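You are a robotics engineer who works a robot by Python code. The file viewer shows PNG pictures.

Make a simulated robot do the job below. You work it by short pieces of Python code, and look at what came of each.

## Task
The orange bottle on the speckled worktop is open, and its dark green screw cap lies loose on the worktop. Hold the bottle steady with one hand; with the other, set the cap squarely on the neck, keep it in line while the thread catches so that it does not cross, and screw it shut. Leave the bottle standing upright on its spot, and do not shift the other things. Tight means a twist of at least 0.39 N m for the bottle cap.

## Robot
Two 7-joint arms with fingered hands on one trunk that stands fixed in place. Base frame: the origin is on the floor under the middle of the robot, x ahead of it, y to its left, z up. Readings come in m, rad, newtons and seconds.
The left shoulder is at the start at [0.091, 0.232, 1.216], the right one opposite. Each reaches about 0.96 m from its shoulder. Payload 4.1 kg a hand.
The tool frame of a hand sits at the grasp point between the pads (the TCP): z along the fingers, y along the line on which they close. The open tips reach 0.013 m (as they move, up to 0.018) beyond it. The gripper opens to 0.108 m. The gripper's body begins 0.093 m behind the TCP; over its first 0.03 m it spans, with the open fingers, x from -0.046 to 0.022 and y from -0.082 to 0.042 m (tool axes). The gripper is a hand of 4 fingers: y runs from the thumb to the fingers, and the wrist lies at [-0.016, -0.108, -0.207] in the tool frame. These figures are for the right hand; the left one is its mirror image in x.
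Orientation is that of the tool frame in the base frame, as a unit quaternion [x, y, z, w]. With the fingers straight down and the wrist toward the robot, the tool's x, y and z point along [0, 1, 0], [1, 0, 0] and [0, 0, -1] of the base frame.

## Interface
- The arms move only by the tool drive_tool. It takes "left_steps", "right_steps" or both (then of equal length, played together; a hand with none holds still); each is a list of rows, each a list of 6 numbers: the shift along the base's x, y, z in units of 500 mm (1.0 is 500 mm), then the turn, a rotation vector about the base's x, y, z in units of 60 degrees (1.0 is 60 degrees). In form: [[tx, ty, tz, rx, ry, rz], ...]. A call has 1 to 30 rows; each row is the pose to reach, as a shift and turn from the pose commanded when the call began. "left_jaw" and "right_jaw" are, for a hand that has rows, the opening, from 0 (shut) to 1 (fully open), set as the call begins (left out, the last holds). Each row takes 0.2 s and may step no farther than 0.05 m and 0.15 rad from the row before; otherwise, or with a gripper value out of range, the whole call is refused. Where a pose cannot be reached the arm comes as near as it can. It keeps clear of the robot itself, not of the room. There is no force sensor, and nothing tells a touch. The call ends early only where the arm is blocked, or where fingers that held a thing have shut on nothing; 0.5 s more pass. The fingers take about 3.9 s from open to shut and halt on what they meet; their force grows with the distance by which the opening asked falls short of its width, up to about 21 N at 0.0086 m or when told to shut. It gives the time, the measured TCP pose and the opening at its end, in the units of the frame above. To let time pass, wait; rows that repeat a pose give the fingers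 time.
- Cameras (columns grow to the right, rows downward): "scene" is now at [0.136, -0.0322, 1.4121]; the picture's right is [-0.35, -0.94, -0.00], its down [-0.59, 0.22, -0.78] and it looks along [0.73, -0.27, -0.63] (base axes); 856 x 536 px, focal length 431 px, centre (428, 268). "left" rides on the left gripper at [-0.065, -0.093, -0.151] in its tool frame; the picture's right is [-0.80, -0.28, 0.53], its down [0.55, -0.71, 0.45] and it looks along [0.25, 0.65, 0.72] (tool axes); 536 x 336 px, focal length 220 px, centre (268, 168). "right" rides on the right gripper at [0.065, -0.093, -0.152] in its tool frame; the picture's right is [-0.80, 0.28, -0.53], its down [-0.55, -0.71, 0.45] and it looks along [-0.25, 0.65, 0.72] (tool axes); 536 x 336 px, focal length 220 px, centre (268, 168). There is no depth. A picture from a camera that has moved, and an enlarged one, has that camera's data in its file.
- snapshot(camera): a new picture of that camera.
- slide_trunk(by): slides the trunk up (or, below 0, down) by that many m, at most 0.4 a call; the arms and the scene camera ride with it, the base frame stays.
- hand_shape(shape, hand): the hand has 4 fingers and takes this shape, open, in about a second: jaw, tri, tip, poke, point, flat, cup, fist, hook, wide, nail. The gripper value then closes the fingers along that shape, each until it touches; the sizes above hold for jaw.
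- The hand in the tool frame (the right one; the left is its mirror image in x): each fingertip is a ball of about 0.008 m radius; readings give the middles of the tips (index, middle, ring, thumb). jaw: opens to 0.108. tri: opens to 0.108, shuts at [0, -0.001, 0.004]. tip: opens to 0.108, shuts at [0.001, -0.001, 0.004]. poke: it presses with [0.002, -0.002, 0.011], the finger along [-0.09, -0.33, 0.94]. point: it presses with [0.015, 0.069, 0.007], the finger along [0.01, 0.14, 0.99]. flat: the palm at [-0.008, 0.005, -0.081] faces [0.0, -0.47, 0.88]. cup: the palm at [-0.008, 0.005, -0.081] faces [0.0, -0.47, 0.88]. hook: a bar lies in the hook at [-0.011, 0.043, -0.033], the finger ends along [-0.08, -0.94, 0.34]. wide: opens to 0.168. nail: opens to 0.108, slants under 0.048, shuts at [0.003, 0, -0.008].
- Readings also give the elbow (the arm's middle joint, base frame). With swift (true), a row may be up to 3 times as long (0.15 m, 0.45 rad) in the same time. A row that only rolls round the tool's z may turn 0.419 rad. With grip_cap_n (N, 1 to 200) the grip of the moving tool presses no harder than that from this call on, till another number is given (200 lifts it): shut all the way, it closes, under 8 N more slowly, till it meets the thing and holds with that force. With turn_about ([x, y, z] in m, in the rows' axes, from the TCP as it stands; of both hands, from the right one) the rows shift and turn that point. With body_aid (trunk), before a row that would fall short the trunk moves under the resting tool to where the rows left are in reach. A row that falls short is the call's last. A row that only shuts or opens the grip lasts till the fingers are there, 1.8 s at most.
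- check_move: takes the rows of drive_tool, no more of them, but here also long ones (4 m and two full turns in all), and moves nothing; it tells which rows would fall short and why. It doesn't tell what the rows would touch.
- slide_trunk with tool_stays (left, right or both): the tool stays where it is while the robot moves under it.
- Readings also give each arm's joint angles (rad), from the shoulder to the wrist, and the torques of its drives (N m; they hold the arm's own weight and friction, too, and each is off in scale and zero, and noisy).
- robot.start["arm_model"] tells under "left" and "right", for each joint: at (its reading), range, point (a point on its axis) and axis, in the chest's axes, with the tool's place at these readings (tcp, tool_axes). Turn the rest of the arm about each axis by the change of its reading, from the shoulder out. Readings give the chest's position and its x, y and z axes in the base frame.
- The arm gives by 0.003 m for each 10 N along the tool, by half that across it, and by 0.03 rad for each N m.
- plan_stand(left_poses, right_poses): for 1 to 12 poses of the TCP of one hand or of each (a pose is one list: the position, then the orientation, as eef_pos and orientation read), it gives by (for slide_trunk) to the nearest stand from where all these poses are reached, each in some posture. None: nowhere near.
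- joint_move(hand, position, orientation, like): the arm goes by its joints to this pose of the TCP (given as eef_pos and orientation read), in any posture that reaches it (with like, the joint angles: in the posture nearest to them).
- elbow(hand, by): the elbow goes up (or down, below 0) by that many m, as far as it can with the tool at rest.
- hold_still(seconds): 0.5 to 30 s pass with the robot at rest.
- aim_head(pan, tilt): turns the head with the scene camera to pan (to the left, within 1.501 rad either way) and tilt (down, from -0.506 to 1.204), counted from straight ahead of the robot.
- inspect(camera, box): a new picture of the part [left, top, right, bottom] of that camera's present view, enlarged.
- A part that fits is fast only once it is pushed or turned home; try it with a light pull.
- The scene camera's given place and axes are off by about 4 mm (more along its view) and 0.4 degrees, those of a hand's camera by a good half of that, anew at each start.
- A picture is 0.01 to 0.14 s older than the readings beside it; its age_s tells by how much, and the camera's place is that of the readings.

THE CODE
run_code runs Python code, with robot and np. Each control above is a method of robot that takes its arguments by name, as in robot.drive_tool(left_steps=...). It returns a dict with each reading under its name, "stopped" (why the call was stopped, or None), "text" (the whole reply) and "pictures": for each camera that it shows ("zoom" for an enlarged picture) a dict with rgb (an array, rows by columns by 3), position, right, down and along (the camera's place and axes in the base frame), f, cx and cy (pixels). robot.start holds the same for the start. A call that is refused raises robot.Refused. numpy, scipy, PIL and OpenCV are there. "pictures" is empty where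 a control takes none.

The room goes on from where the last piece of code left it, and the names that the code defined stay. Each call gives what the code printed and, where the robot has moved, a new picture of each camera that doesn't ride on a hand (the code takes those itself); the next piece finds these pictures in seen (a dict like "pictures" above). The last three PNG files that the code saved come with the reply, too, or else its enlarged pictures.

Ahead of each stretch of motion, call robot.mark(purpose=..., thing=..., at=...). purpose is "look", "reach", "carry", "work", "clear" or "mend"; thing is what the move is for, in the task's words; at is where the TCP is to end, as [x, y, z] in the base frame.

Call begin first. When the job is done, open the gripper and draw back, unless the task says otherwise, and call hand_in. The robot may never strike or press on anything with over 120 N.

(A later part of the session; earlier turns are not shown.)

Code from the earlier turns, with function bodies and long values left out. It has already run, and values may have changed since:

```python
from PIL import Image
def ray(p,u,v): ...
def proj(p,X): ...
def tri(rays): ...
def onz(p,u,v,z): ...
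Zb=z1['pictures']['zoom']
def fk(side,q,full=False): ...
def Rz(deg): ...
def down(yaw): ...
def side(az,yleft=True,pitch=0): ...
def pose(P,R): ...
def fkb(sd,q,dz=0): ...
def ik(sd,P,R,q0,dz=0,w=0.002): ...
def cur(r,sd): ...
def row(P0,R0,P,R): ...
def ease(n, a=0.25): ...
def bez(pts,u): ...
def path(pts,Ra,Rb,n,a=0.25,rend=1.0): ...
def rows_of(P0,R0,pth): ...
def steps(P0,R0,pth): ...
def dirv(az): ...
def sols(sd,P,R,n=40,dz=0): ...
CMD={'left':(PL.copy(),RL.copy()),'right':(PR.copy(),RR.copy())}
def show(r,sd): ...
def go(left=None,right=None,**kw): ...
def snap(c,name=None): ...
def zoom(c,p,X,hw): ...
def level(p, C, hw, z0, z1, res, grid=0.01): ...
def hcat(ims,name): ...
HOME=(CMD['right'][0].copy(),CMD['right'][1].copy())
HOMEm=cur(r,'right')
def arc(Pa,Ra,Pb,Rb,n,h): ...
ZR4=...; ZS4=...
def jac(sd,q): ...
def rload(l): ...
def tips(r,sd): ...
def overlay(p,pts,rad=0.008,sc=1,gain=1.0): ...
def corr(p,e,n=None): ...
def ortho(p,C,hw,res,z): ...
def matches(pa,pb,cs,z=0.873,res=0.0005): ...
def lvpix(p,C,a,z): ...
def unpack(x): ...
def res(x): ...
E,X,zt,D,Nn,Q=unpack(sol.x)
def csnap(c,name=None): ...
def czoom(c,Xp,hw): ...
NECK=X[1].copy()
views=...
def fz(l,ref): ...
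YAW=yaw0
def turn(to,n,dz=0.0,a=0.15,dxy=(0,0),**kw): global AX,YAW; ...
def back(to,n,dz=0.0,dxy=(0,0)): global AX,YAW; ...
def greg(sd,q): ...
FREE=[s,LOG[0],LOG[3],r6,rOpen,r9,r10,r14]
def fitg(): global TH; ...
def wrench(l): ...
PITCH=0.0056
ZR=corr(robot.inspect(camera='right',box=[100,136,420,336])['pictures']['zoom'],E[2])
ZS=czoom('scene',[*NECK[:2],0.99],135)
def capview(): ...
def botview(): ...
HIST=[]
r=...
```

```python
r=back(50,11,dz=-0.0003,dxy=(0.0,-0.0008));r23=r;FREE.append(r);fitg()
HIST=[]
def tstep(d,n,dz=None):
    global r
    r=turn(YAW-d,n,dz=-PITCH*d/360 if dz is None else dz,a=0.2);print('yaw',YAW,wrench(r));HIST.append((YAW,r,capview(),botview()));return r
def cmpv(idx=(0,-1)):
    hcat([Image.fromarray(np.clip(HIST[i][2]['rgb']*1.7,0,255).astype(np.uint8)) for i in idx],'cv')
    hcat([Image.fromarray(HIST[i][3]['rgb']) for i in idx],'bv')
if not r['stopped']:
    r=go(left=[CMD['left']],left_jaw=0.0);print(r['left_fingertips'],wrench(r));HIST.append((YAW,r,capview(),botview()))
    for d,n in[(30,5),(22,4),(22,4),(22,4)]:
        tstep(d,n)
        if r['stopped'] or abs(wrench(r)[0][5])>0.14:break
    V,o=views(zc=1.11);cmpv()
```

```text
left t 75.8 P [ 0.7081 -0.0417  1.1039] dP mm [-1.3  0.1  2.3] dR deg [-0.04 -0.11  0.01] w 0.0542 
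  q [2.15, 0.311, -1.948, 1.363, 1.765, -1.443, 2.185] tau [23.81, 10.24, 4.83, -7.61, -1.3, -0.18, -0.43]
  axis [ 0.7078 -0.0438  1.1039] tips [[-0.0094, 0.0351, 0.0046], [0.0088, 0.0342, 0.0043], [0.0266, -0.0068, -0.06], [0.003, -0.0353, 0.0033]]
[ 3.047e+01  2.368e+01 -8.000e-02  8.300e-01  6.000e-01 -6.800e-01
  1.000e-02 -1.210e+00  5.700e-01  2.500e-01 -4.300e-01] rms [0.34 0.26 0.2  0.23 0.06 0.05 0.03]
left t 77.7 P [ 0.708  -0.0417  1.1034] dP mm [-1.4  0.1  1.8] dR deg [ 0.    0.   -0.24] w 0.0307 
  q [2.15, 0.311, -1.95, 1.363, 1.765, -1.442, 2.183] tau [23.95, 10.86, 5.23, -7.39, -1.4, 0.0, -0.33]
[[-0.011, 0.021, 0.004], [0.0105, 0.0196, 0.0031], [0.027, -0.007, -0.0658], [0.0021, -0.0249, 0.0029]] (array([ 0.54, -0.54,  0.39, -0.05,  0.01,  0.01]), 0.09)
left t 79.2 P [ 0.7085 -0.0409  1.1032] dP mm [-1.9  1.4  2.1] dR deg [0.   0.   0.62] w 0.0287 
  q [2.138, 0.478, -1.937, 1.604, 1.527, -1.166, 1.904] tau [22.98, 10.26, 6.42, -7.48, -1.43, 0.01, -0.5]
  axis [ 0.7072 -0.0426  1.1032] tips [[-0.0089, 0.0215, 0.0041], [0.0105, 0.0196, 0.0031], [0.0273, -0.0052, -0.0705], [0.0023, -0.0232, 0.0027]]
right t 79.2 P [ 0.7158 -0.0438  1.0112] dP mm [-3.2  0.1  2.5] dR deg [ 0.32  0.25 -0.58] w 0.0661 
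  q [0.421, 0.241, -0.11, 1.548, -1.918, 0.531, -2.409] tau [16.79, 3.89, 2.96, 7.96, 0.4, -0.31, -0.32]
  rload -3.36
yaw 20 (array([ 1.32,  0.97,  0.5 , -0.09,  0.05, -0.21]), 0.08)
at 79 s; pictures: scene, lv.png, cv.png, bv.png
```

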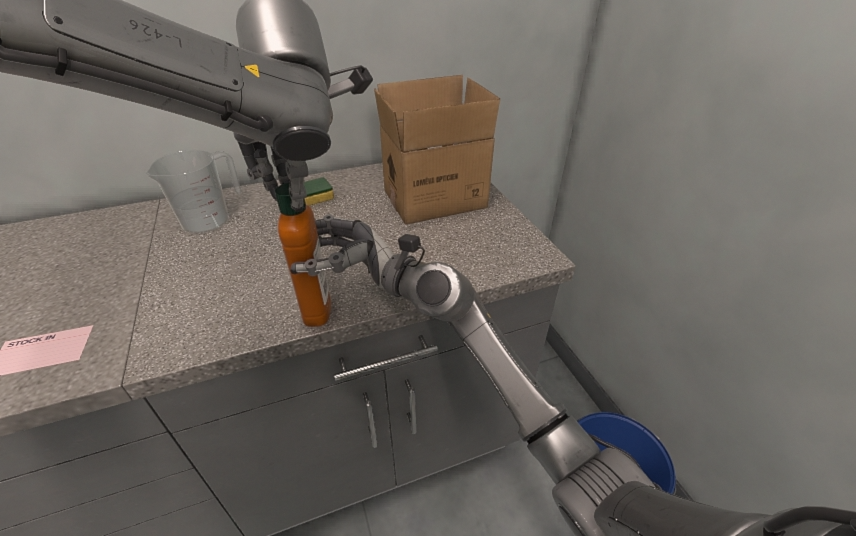

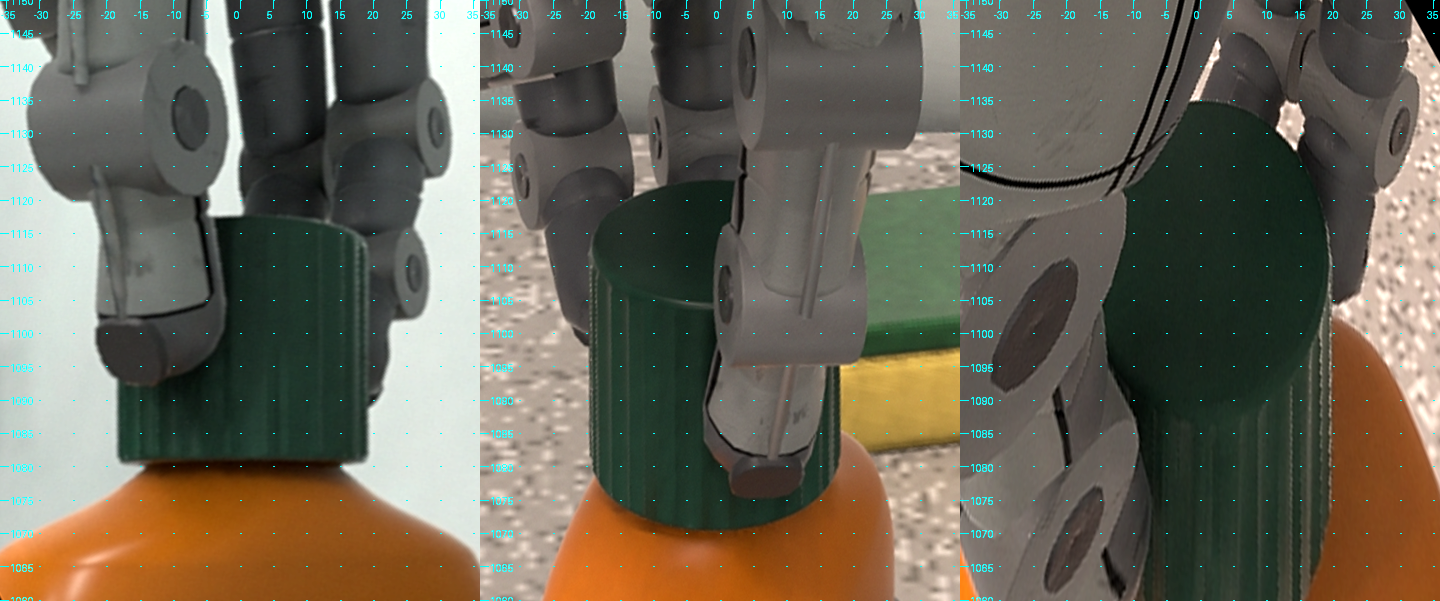

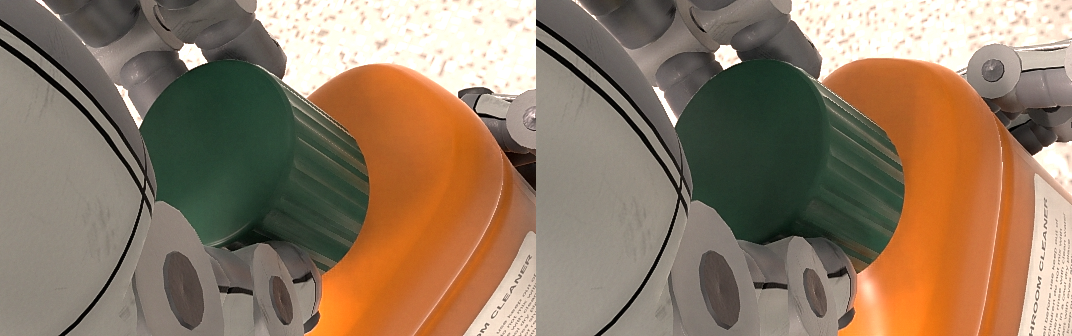

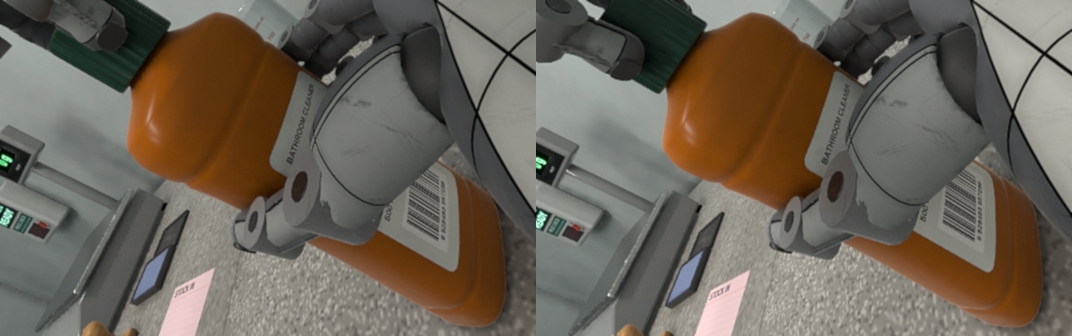

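```python
tstep(12,4)
V,o=views(zc=1.11);cmpv()
```

```text
left t 80.5 P [ 0.7084 -0.041   1.1029] dP mm [-2.3  1.6  2. ] dR deg [-0.16 -0.01  0.76] w 0.0288 
  q [2.126, 0.539, -1.939, 1.667, 1.449, -1.044, 1.77] tau [22.81, 9.02, 7.06, -6.21, -1.43, 0.15, -0.74]
  axis [ 0.7068 -0.0424  1.1029] tips [[-0.0089, 0.0215, 0.0041], [0.0105, 0.0196, 0.0031], [0.0273, -0.0052, -0.0705], [0.0016, -0.0239, 0.0027]]
right t 80.5 P [ 0.716  -0.0432  1.0108] dP mm [-3.   0.7  2.1] dR deg [ 0.36  0.07 -1.1 ] w 0.0661 
  q [0.421, 0.239, -0.108, 1.552, -1.932, 0.529, -2.398] tau [16.5, 4.02, 3.38, 7.63, 0.36, -0.17, -0.33]
  rload -3.95
yaw 8 (array([ 0.04,  1.08,  0.3 , -0.01, -0.08, -0.43]), 0.08)
at 80 s; pictures: scene, lv.png, cv.png, bv.png
```

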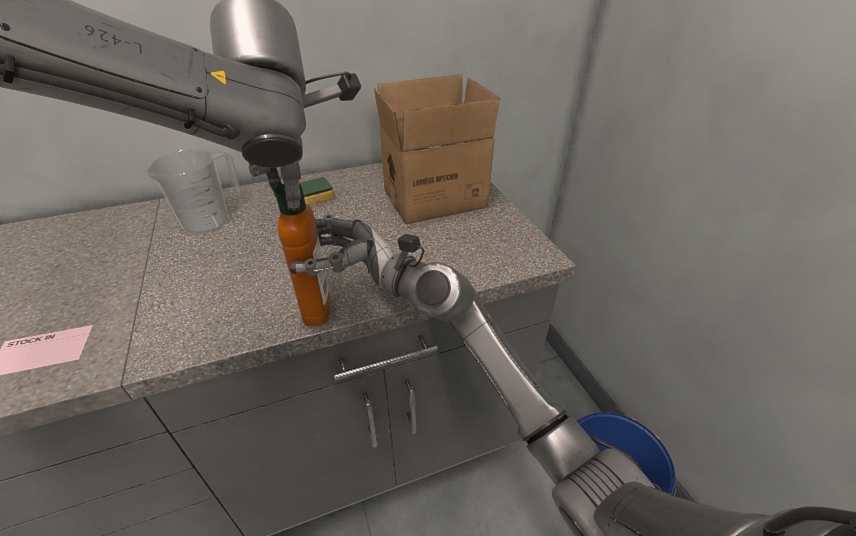

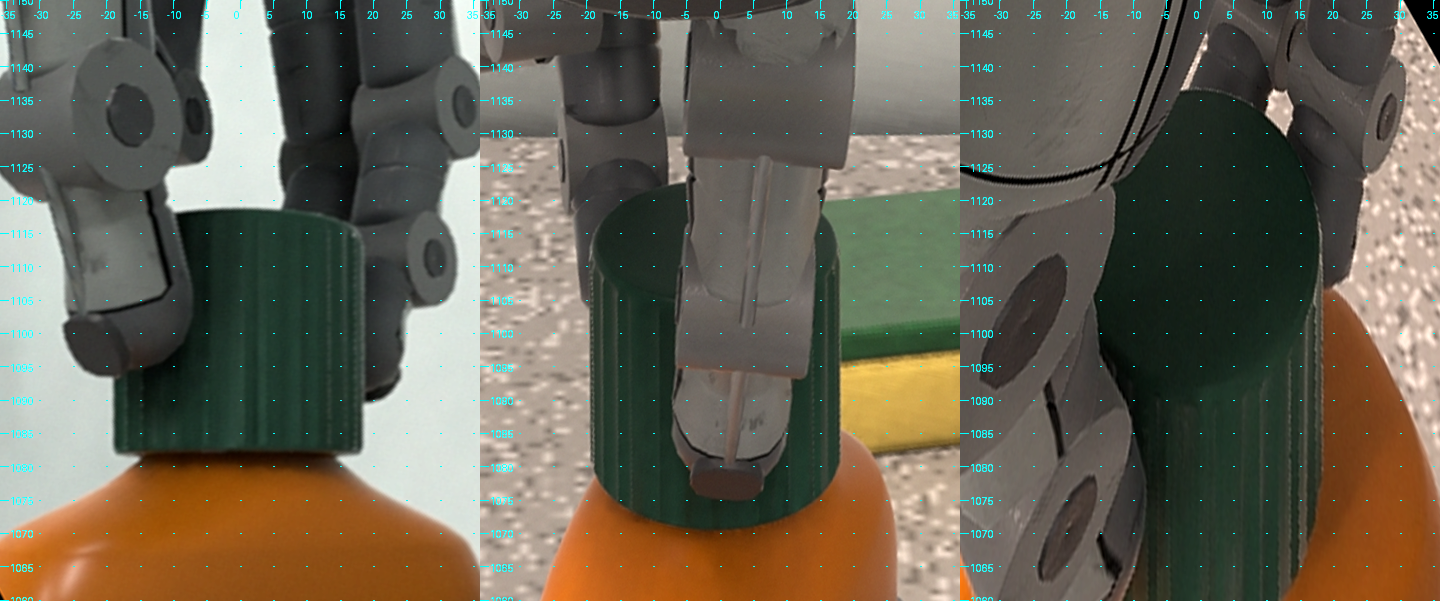

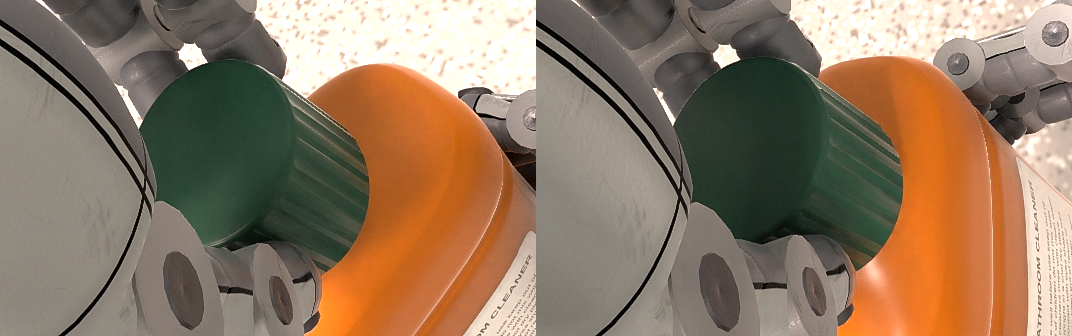

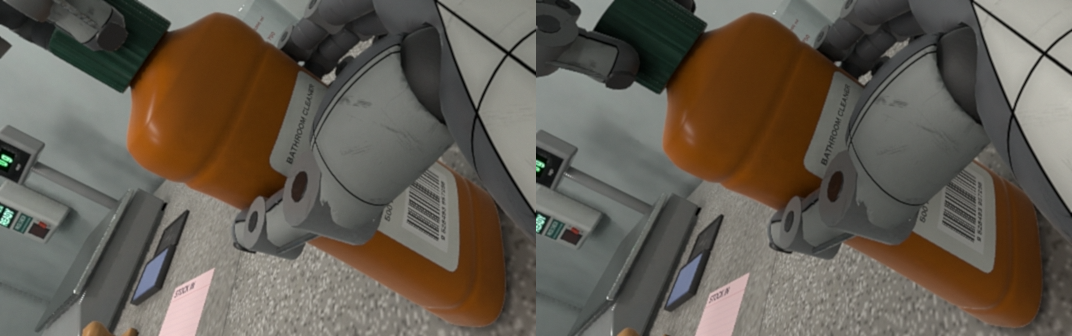

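```python
tstep(8,3)
V,o=views(zc=1.11);cmpv((-2,-1))
```

```text
left t 81.6 P [ 0.71   -0.0419  1.1033] dP mm [-0.9  0.9  2.5] dR deg [0.16 0.   1.05] w 0.0289 
  q [2.105, 0.572, -1.925, 1.682, 1.414, -0.979, 1.655] tau [23.76, 9.08, 7.68, -6.99, -1.94, 0.6, -0.69]
  axis [ 0.7082 -0.043   1.1033] tips [[-0.0089, 0.0215, 0.0041], [0.011, 0.019, 0.0031], [0.0273, -0.0052, -0.0705], [0.0016, -0.0239, 0.0027]]
right t 81.6 P [ 0.7163 -0.0435  1.0108] dP mm [-2.7  0.4  2.1] dR deg [ 0.31  0.13 -1.28] w 0.0661 
  q [0.419, 0.239, -0.106, 1.553, -1.937, 0.527, -2.393] tau [17.25, 3.45, 2.32, 8.25, 0.59, 0.16, -0.42]
  rload -4.28
yaw 0 (array([ 2.88, -0.31,  0.84, -0.05, -0.11, -0.52]), 0.08)
at 82 s; pictures: scene, lv.png, cv.png, bv.png
```

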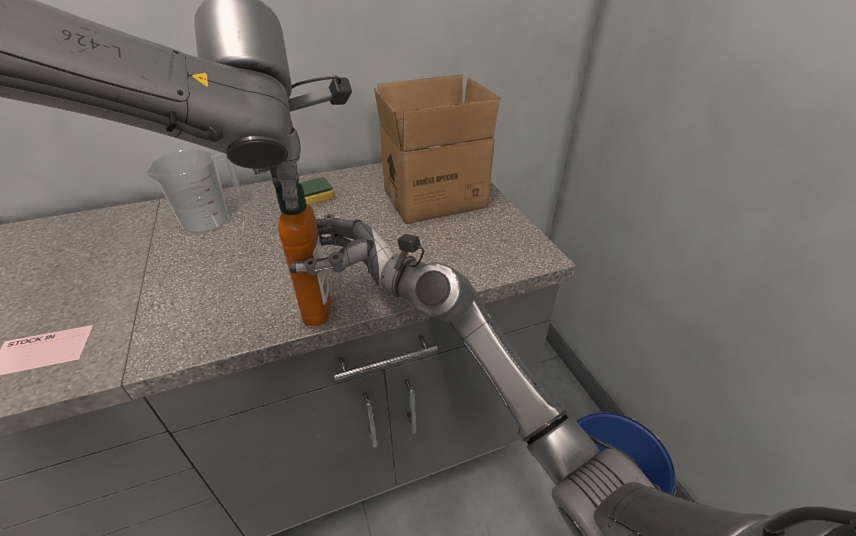

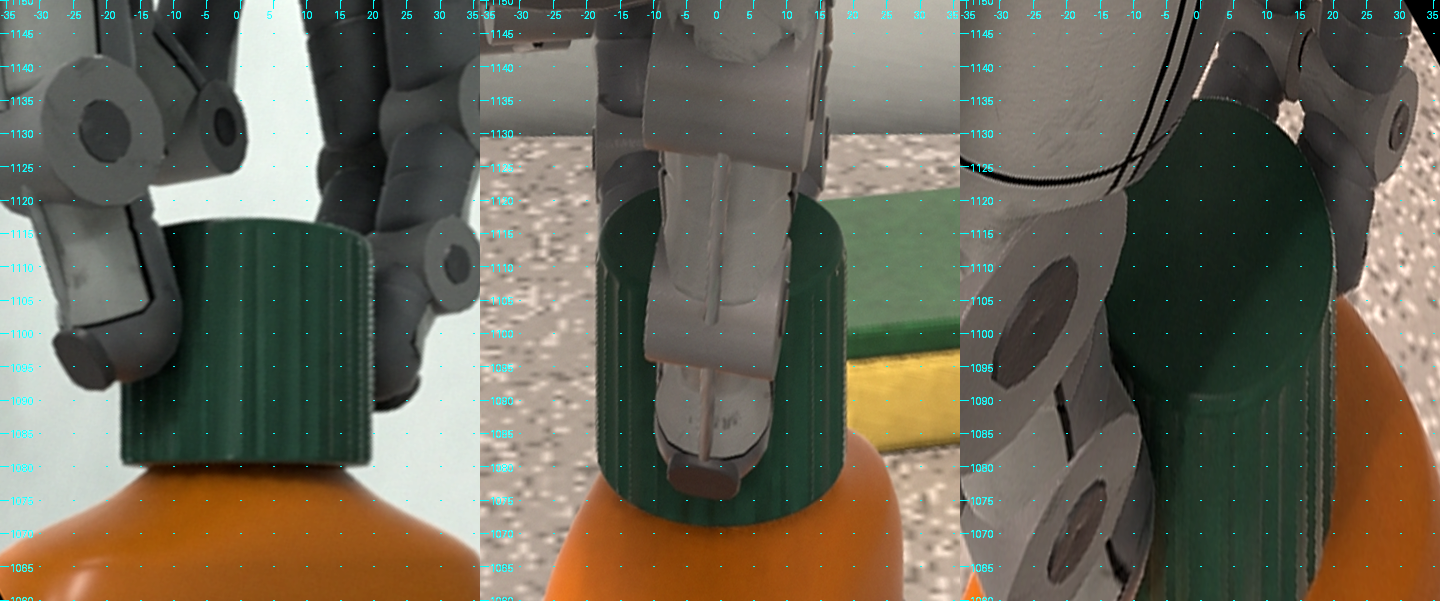

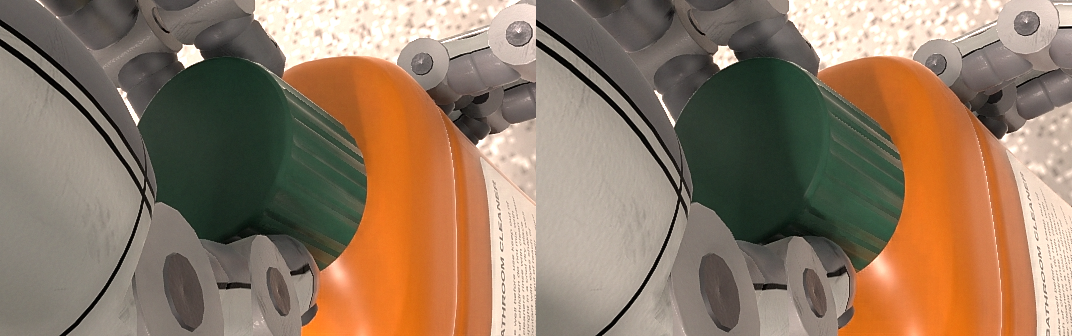

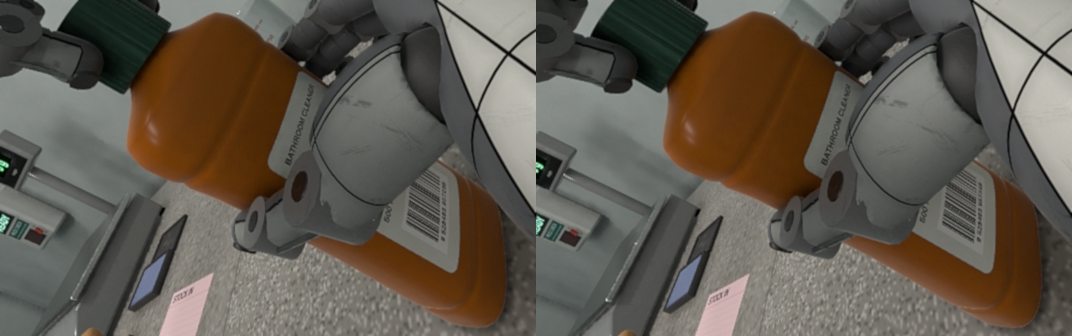

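```python
P0,R0_=CMD['left'];END=np.array([0.62,0.14,1.23])
p6=[CMD['left']]+path([P0,P0+[0,0,0.09],P0+[-0.01,0.02,0.125],END],R0_,down(0),13,a=0.3)
print(steps(P0,R0_,p6));c=robot.check_move(left_steps=rows_of(P0,R0_,p6))['text'];print(c)
if steps(P0,R0_,p6)[0]>0.049: p6=[CMD['left']]+path([P0,P0+[0,0,0.09],P0+[-0.01,0.02,0.125],END],R0_,down(0),16,a=0.3)
robot.mark(purpose='clear',thing='dark green screw cap',at=END.tolist())
r=go(left=p6,left_jaw=0.65)
Zcap=czoom('right',[*NECK[:2],1.09],80);Zs=czoom('scene',[*NECK[:2],1.09],50)
hcat([level(Zcap,NECK,0.036,1.06,1.13,0.00012,0.005)[0],level(Zs,NECK,0.036,1.06,1.13,0.00012,0.005)[0]],'lv')
if not r['stopped']:
    P0,R0_=CMD['right'];HP=HOME[0].copy();HP[2]=1.0112
    p7=arc(P0,R0_,HP,HOME[1],22,0.025)
    c=robot.check_move(right_steps=rows_of(P0,R0_,p7))['text'];print(steps(P0,R0_,p7),c)
    if c.startswith('every'):
        robot.mark(purpose='carry',thing='orange bottle',at=HP.tolist())
        r=go(right=p7);print('load',rload(r),HOMEm[0])
        Zb2=robot.inspect(camera='scene',box=[470,130,610,280])['pictures']['zoom']
        hcat([Image.fromarray(Zb['rgb'][:,200:620]),Image.fromarray(Zb2['rgb'][:,200:620])],'cmp')
```

```text
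(np.float64(0.03874118970846836), 0.0)
every row is in reach
left fingertips at the last pose, as now bent (base frame): [[0.64, 0.131, 1.228], [0.638, 0.151, 1.229], [0.614, 0.167, 1.303], [0.595, 0.141, 1.23]]
left t 87.0 P [0.6181 0.1405 1.2327] dP mm [-1.9  0.5  2.7] dR deg [0.16 0.   0.32] w 0.0691 
  q [2.325, 1.134, -1.911, 2.084, 1.564, -1.08, 1.407] tau [17.26, -0.1, 7.48, -6.48, -1.32, 0.48, -0.34]
(np.float64(0.03534144138713687), 0.03260864446321731) every row is in reach
right fingertips at the last pose, as now bent (base frame): [[0.759, -0.487, 1.02], [0.759, -0.487, 1.002], [0.757, -0.49, 0.984], [0.692, -0.436, 1.005]]
right t 91.9 P [ 0.7285 -0.4701  1.0125] dP mm [-3.3 -0.8  1.3] dR deg [ 0.04  0.11 -0.42] w 0.066 
  q [0.318, 0.564, 0.38, 1.25, -1.419, 0.688, -2.834] tau [19.45, 16.4, 4.29, 10.34, 1.36, -0.72, -0.06]
load 2.1 [ 0.7293 -0.4681  1.012 ]
at 92 s; pictures: scene, lv.png, cmp.png
```

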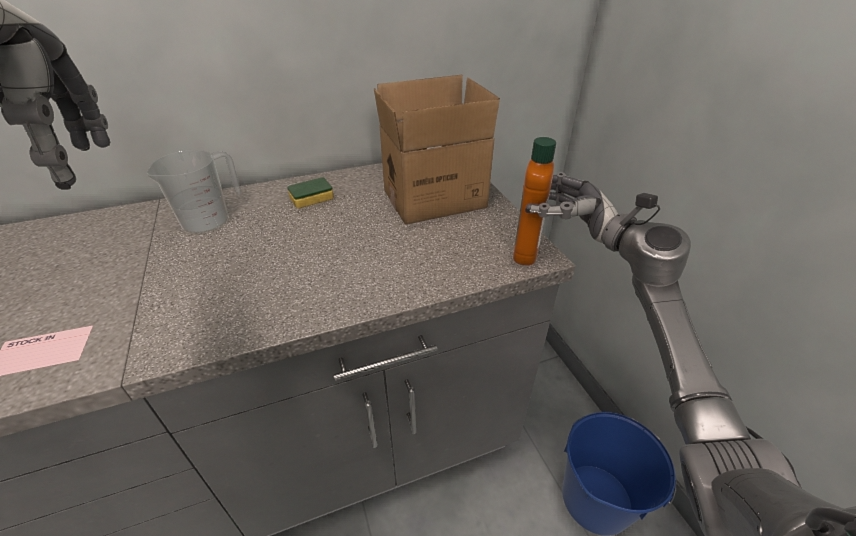

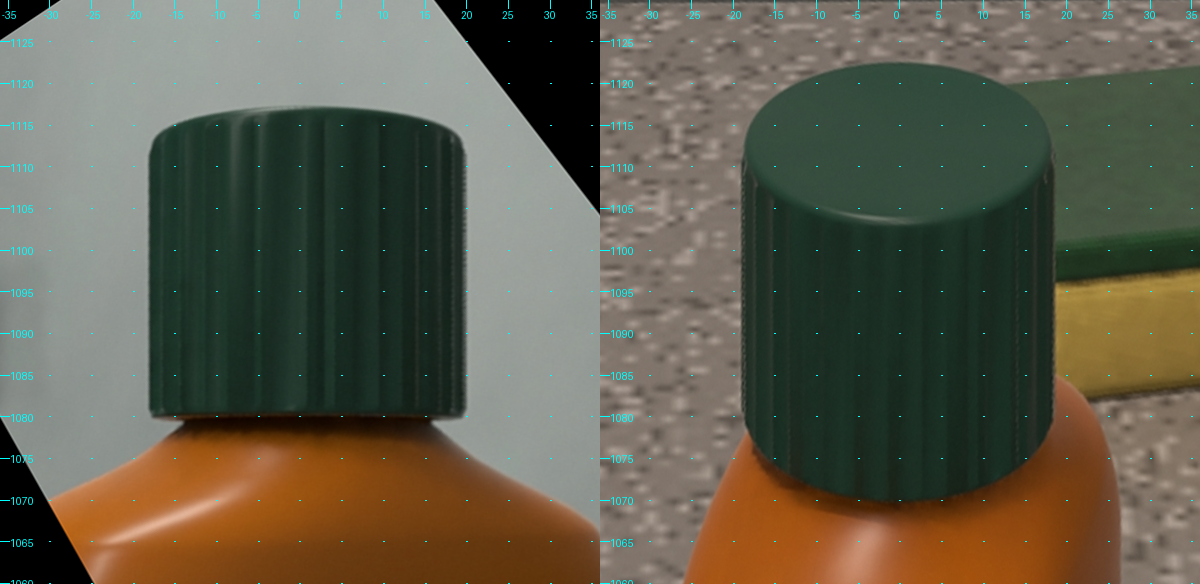

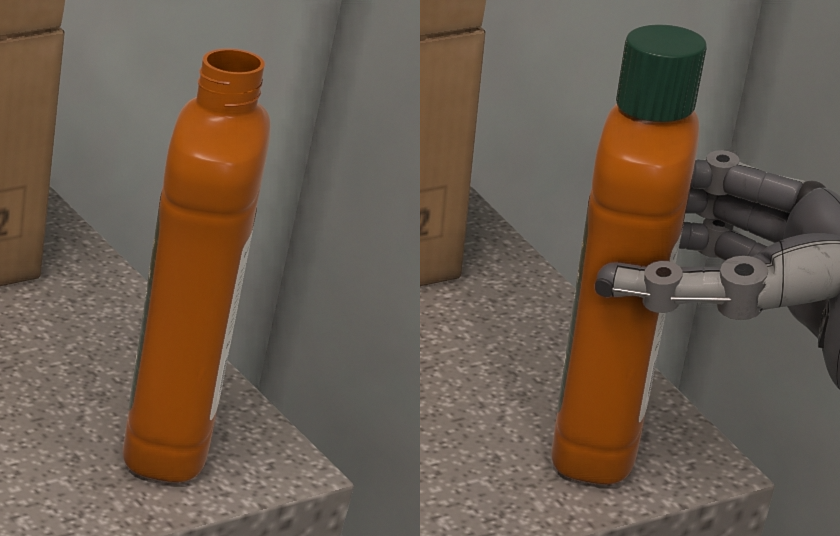

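```python
P0,R0_=CMD['right'];END=P0-0.12*dirv(52.5)+[-0.04,0,0.03]
p8=[CMD['right']]+path([P0,P0-0.10*dirv(52.5),END],R0_,R0_,9,a=0.35)
c=robot.check_move(right_steps=rows_of(P0,R0_,p8))['text'];print(steps(P0,R0_,p8),c)
if c.startswith('every'):
    robot.mark(purpose='clear',thing='orange bottle',at=END.tolist())
    r=go(right=p8,right_jaw=1.0)
    Zb3=robot.inspect(camera='scene',box=[470,130,610,280])['pictures']['zoom']
    hcat([Image.fromarray(Zb['rgb'][:,200:620]),Image.fromarray(Zb3['rgb'][:,200:620])],'cmp')
    snap('right','R')
```

```text
(np.float64(0.028318390413443865), 6.206241557572483e-17) every row is in reach
right fingertips at the last pose, as now bent (base frame): [[0.645, -0.581, 1.05], [0.645, -0.581, 1.032], [0.643, -0.585, 1.014], [0.579, -0.531, 1.035]]
right t 96.3 P [ 0.6166 -0.5633  1.042 ] dP mm [-2.1  1.2  0.8] dR deg [-0.    0.   -0.31] w 0.1058 
  q [0.115, 0.684, 0.567, 1.351, -1.29, 0.855, -2.801] tau [11.79, 17.49, 4.9, 8.34, 1.03, -0.49, -0.15]
at 96 s; pictures: scene, cmp.png, R.png
```

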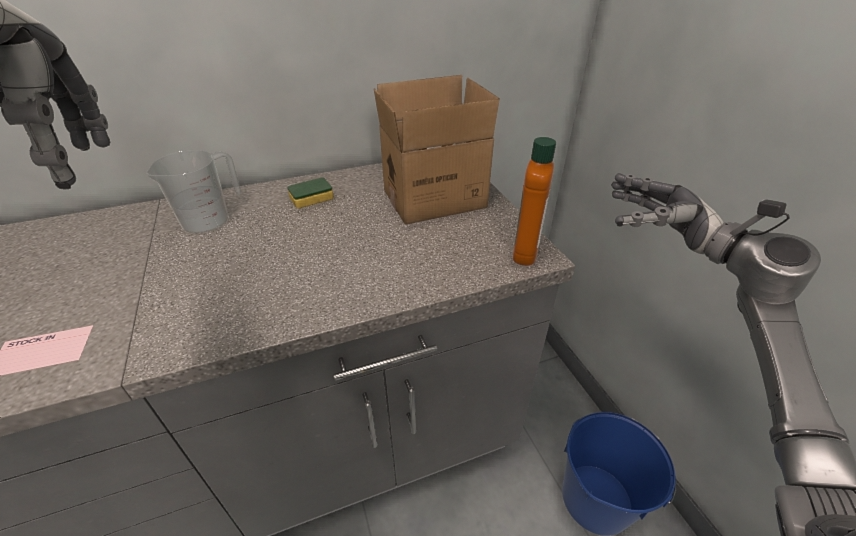

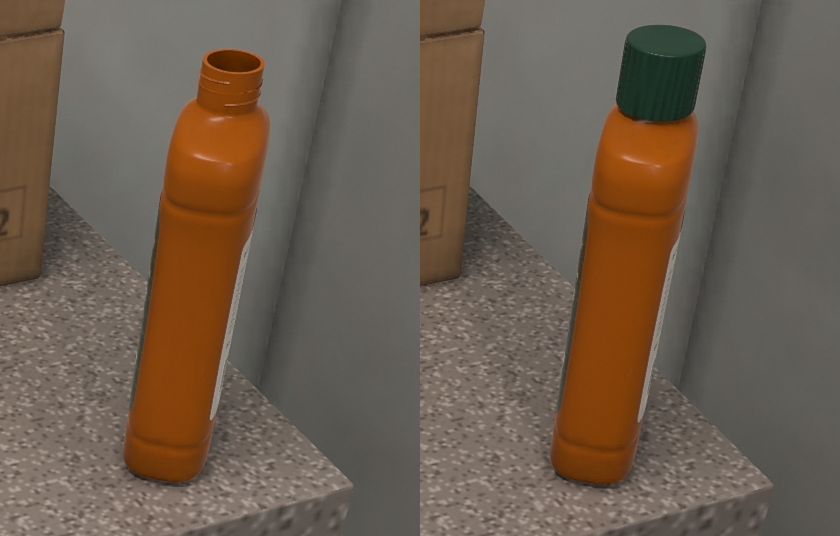

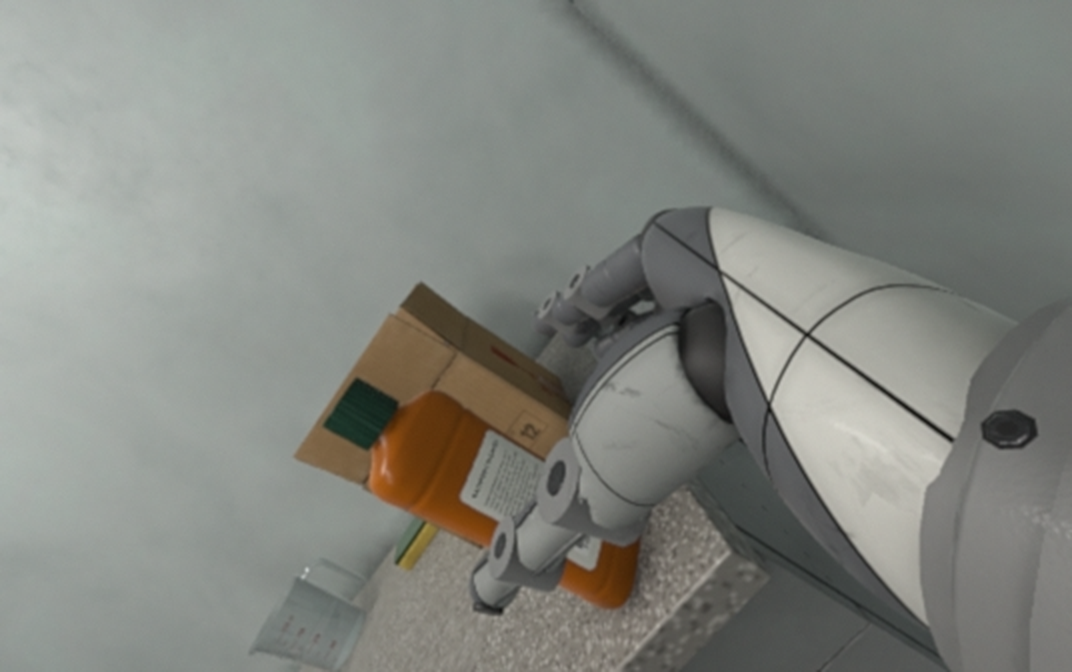

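Request:
hand_in()

```text
Handed in.
```

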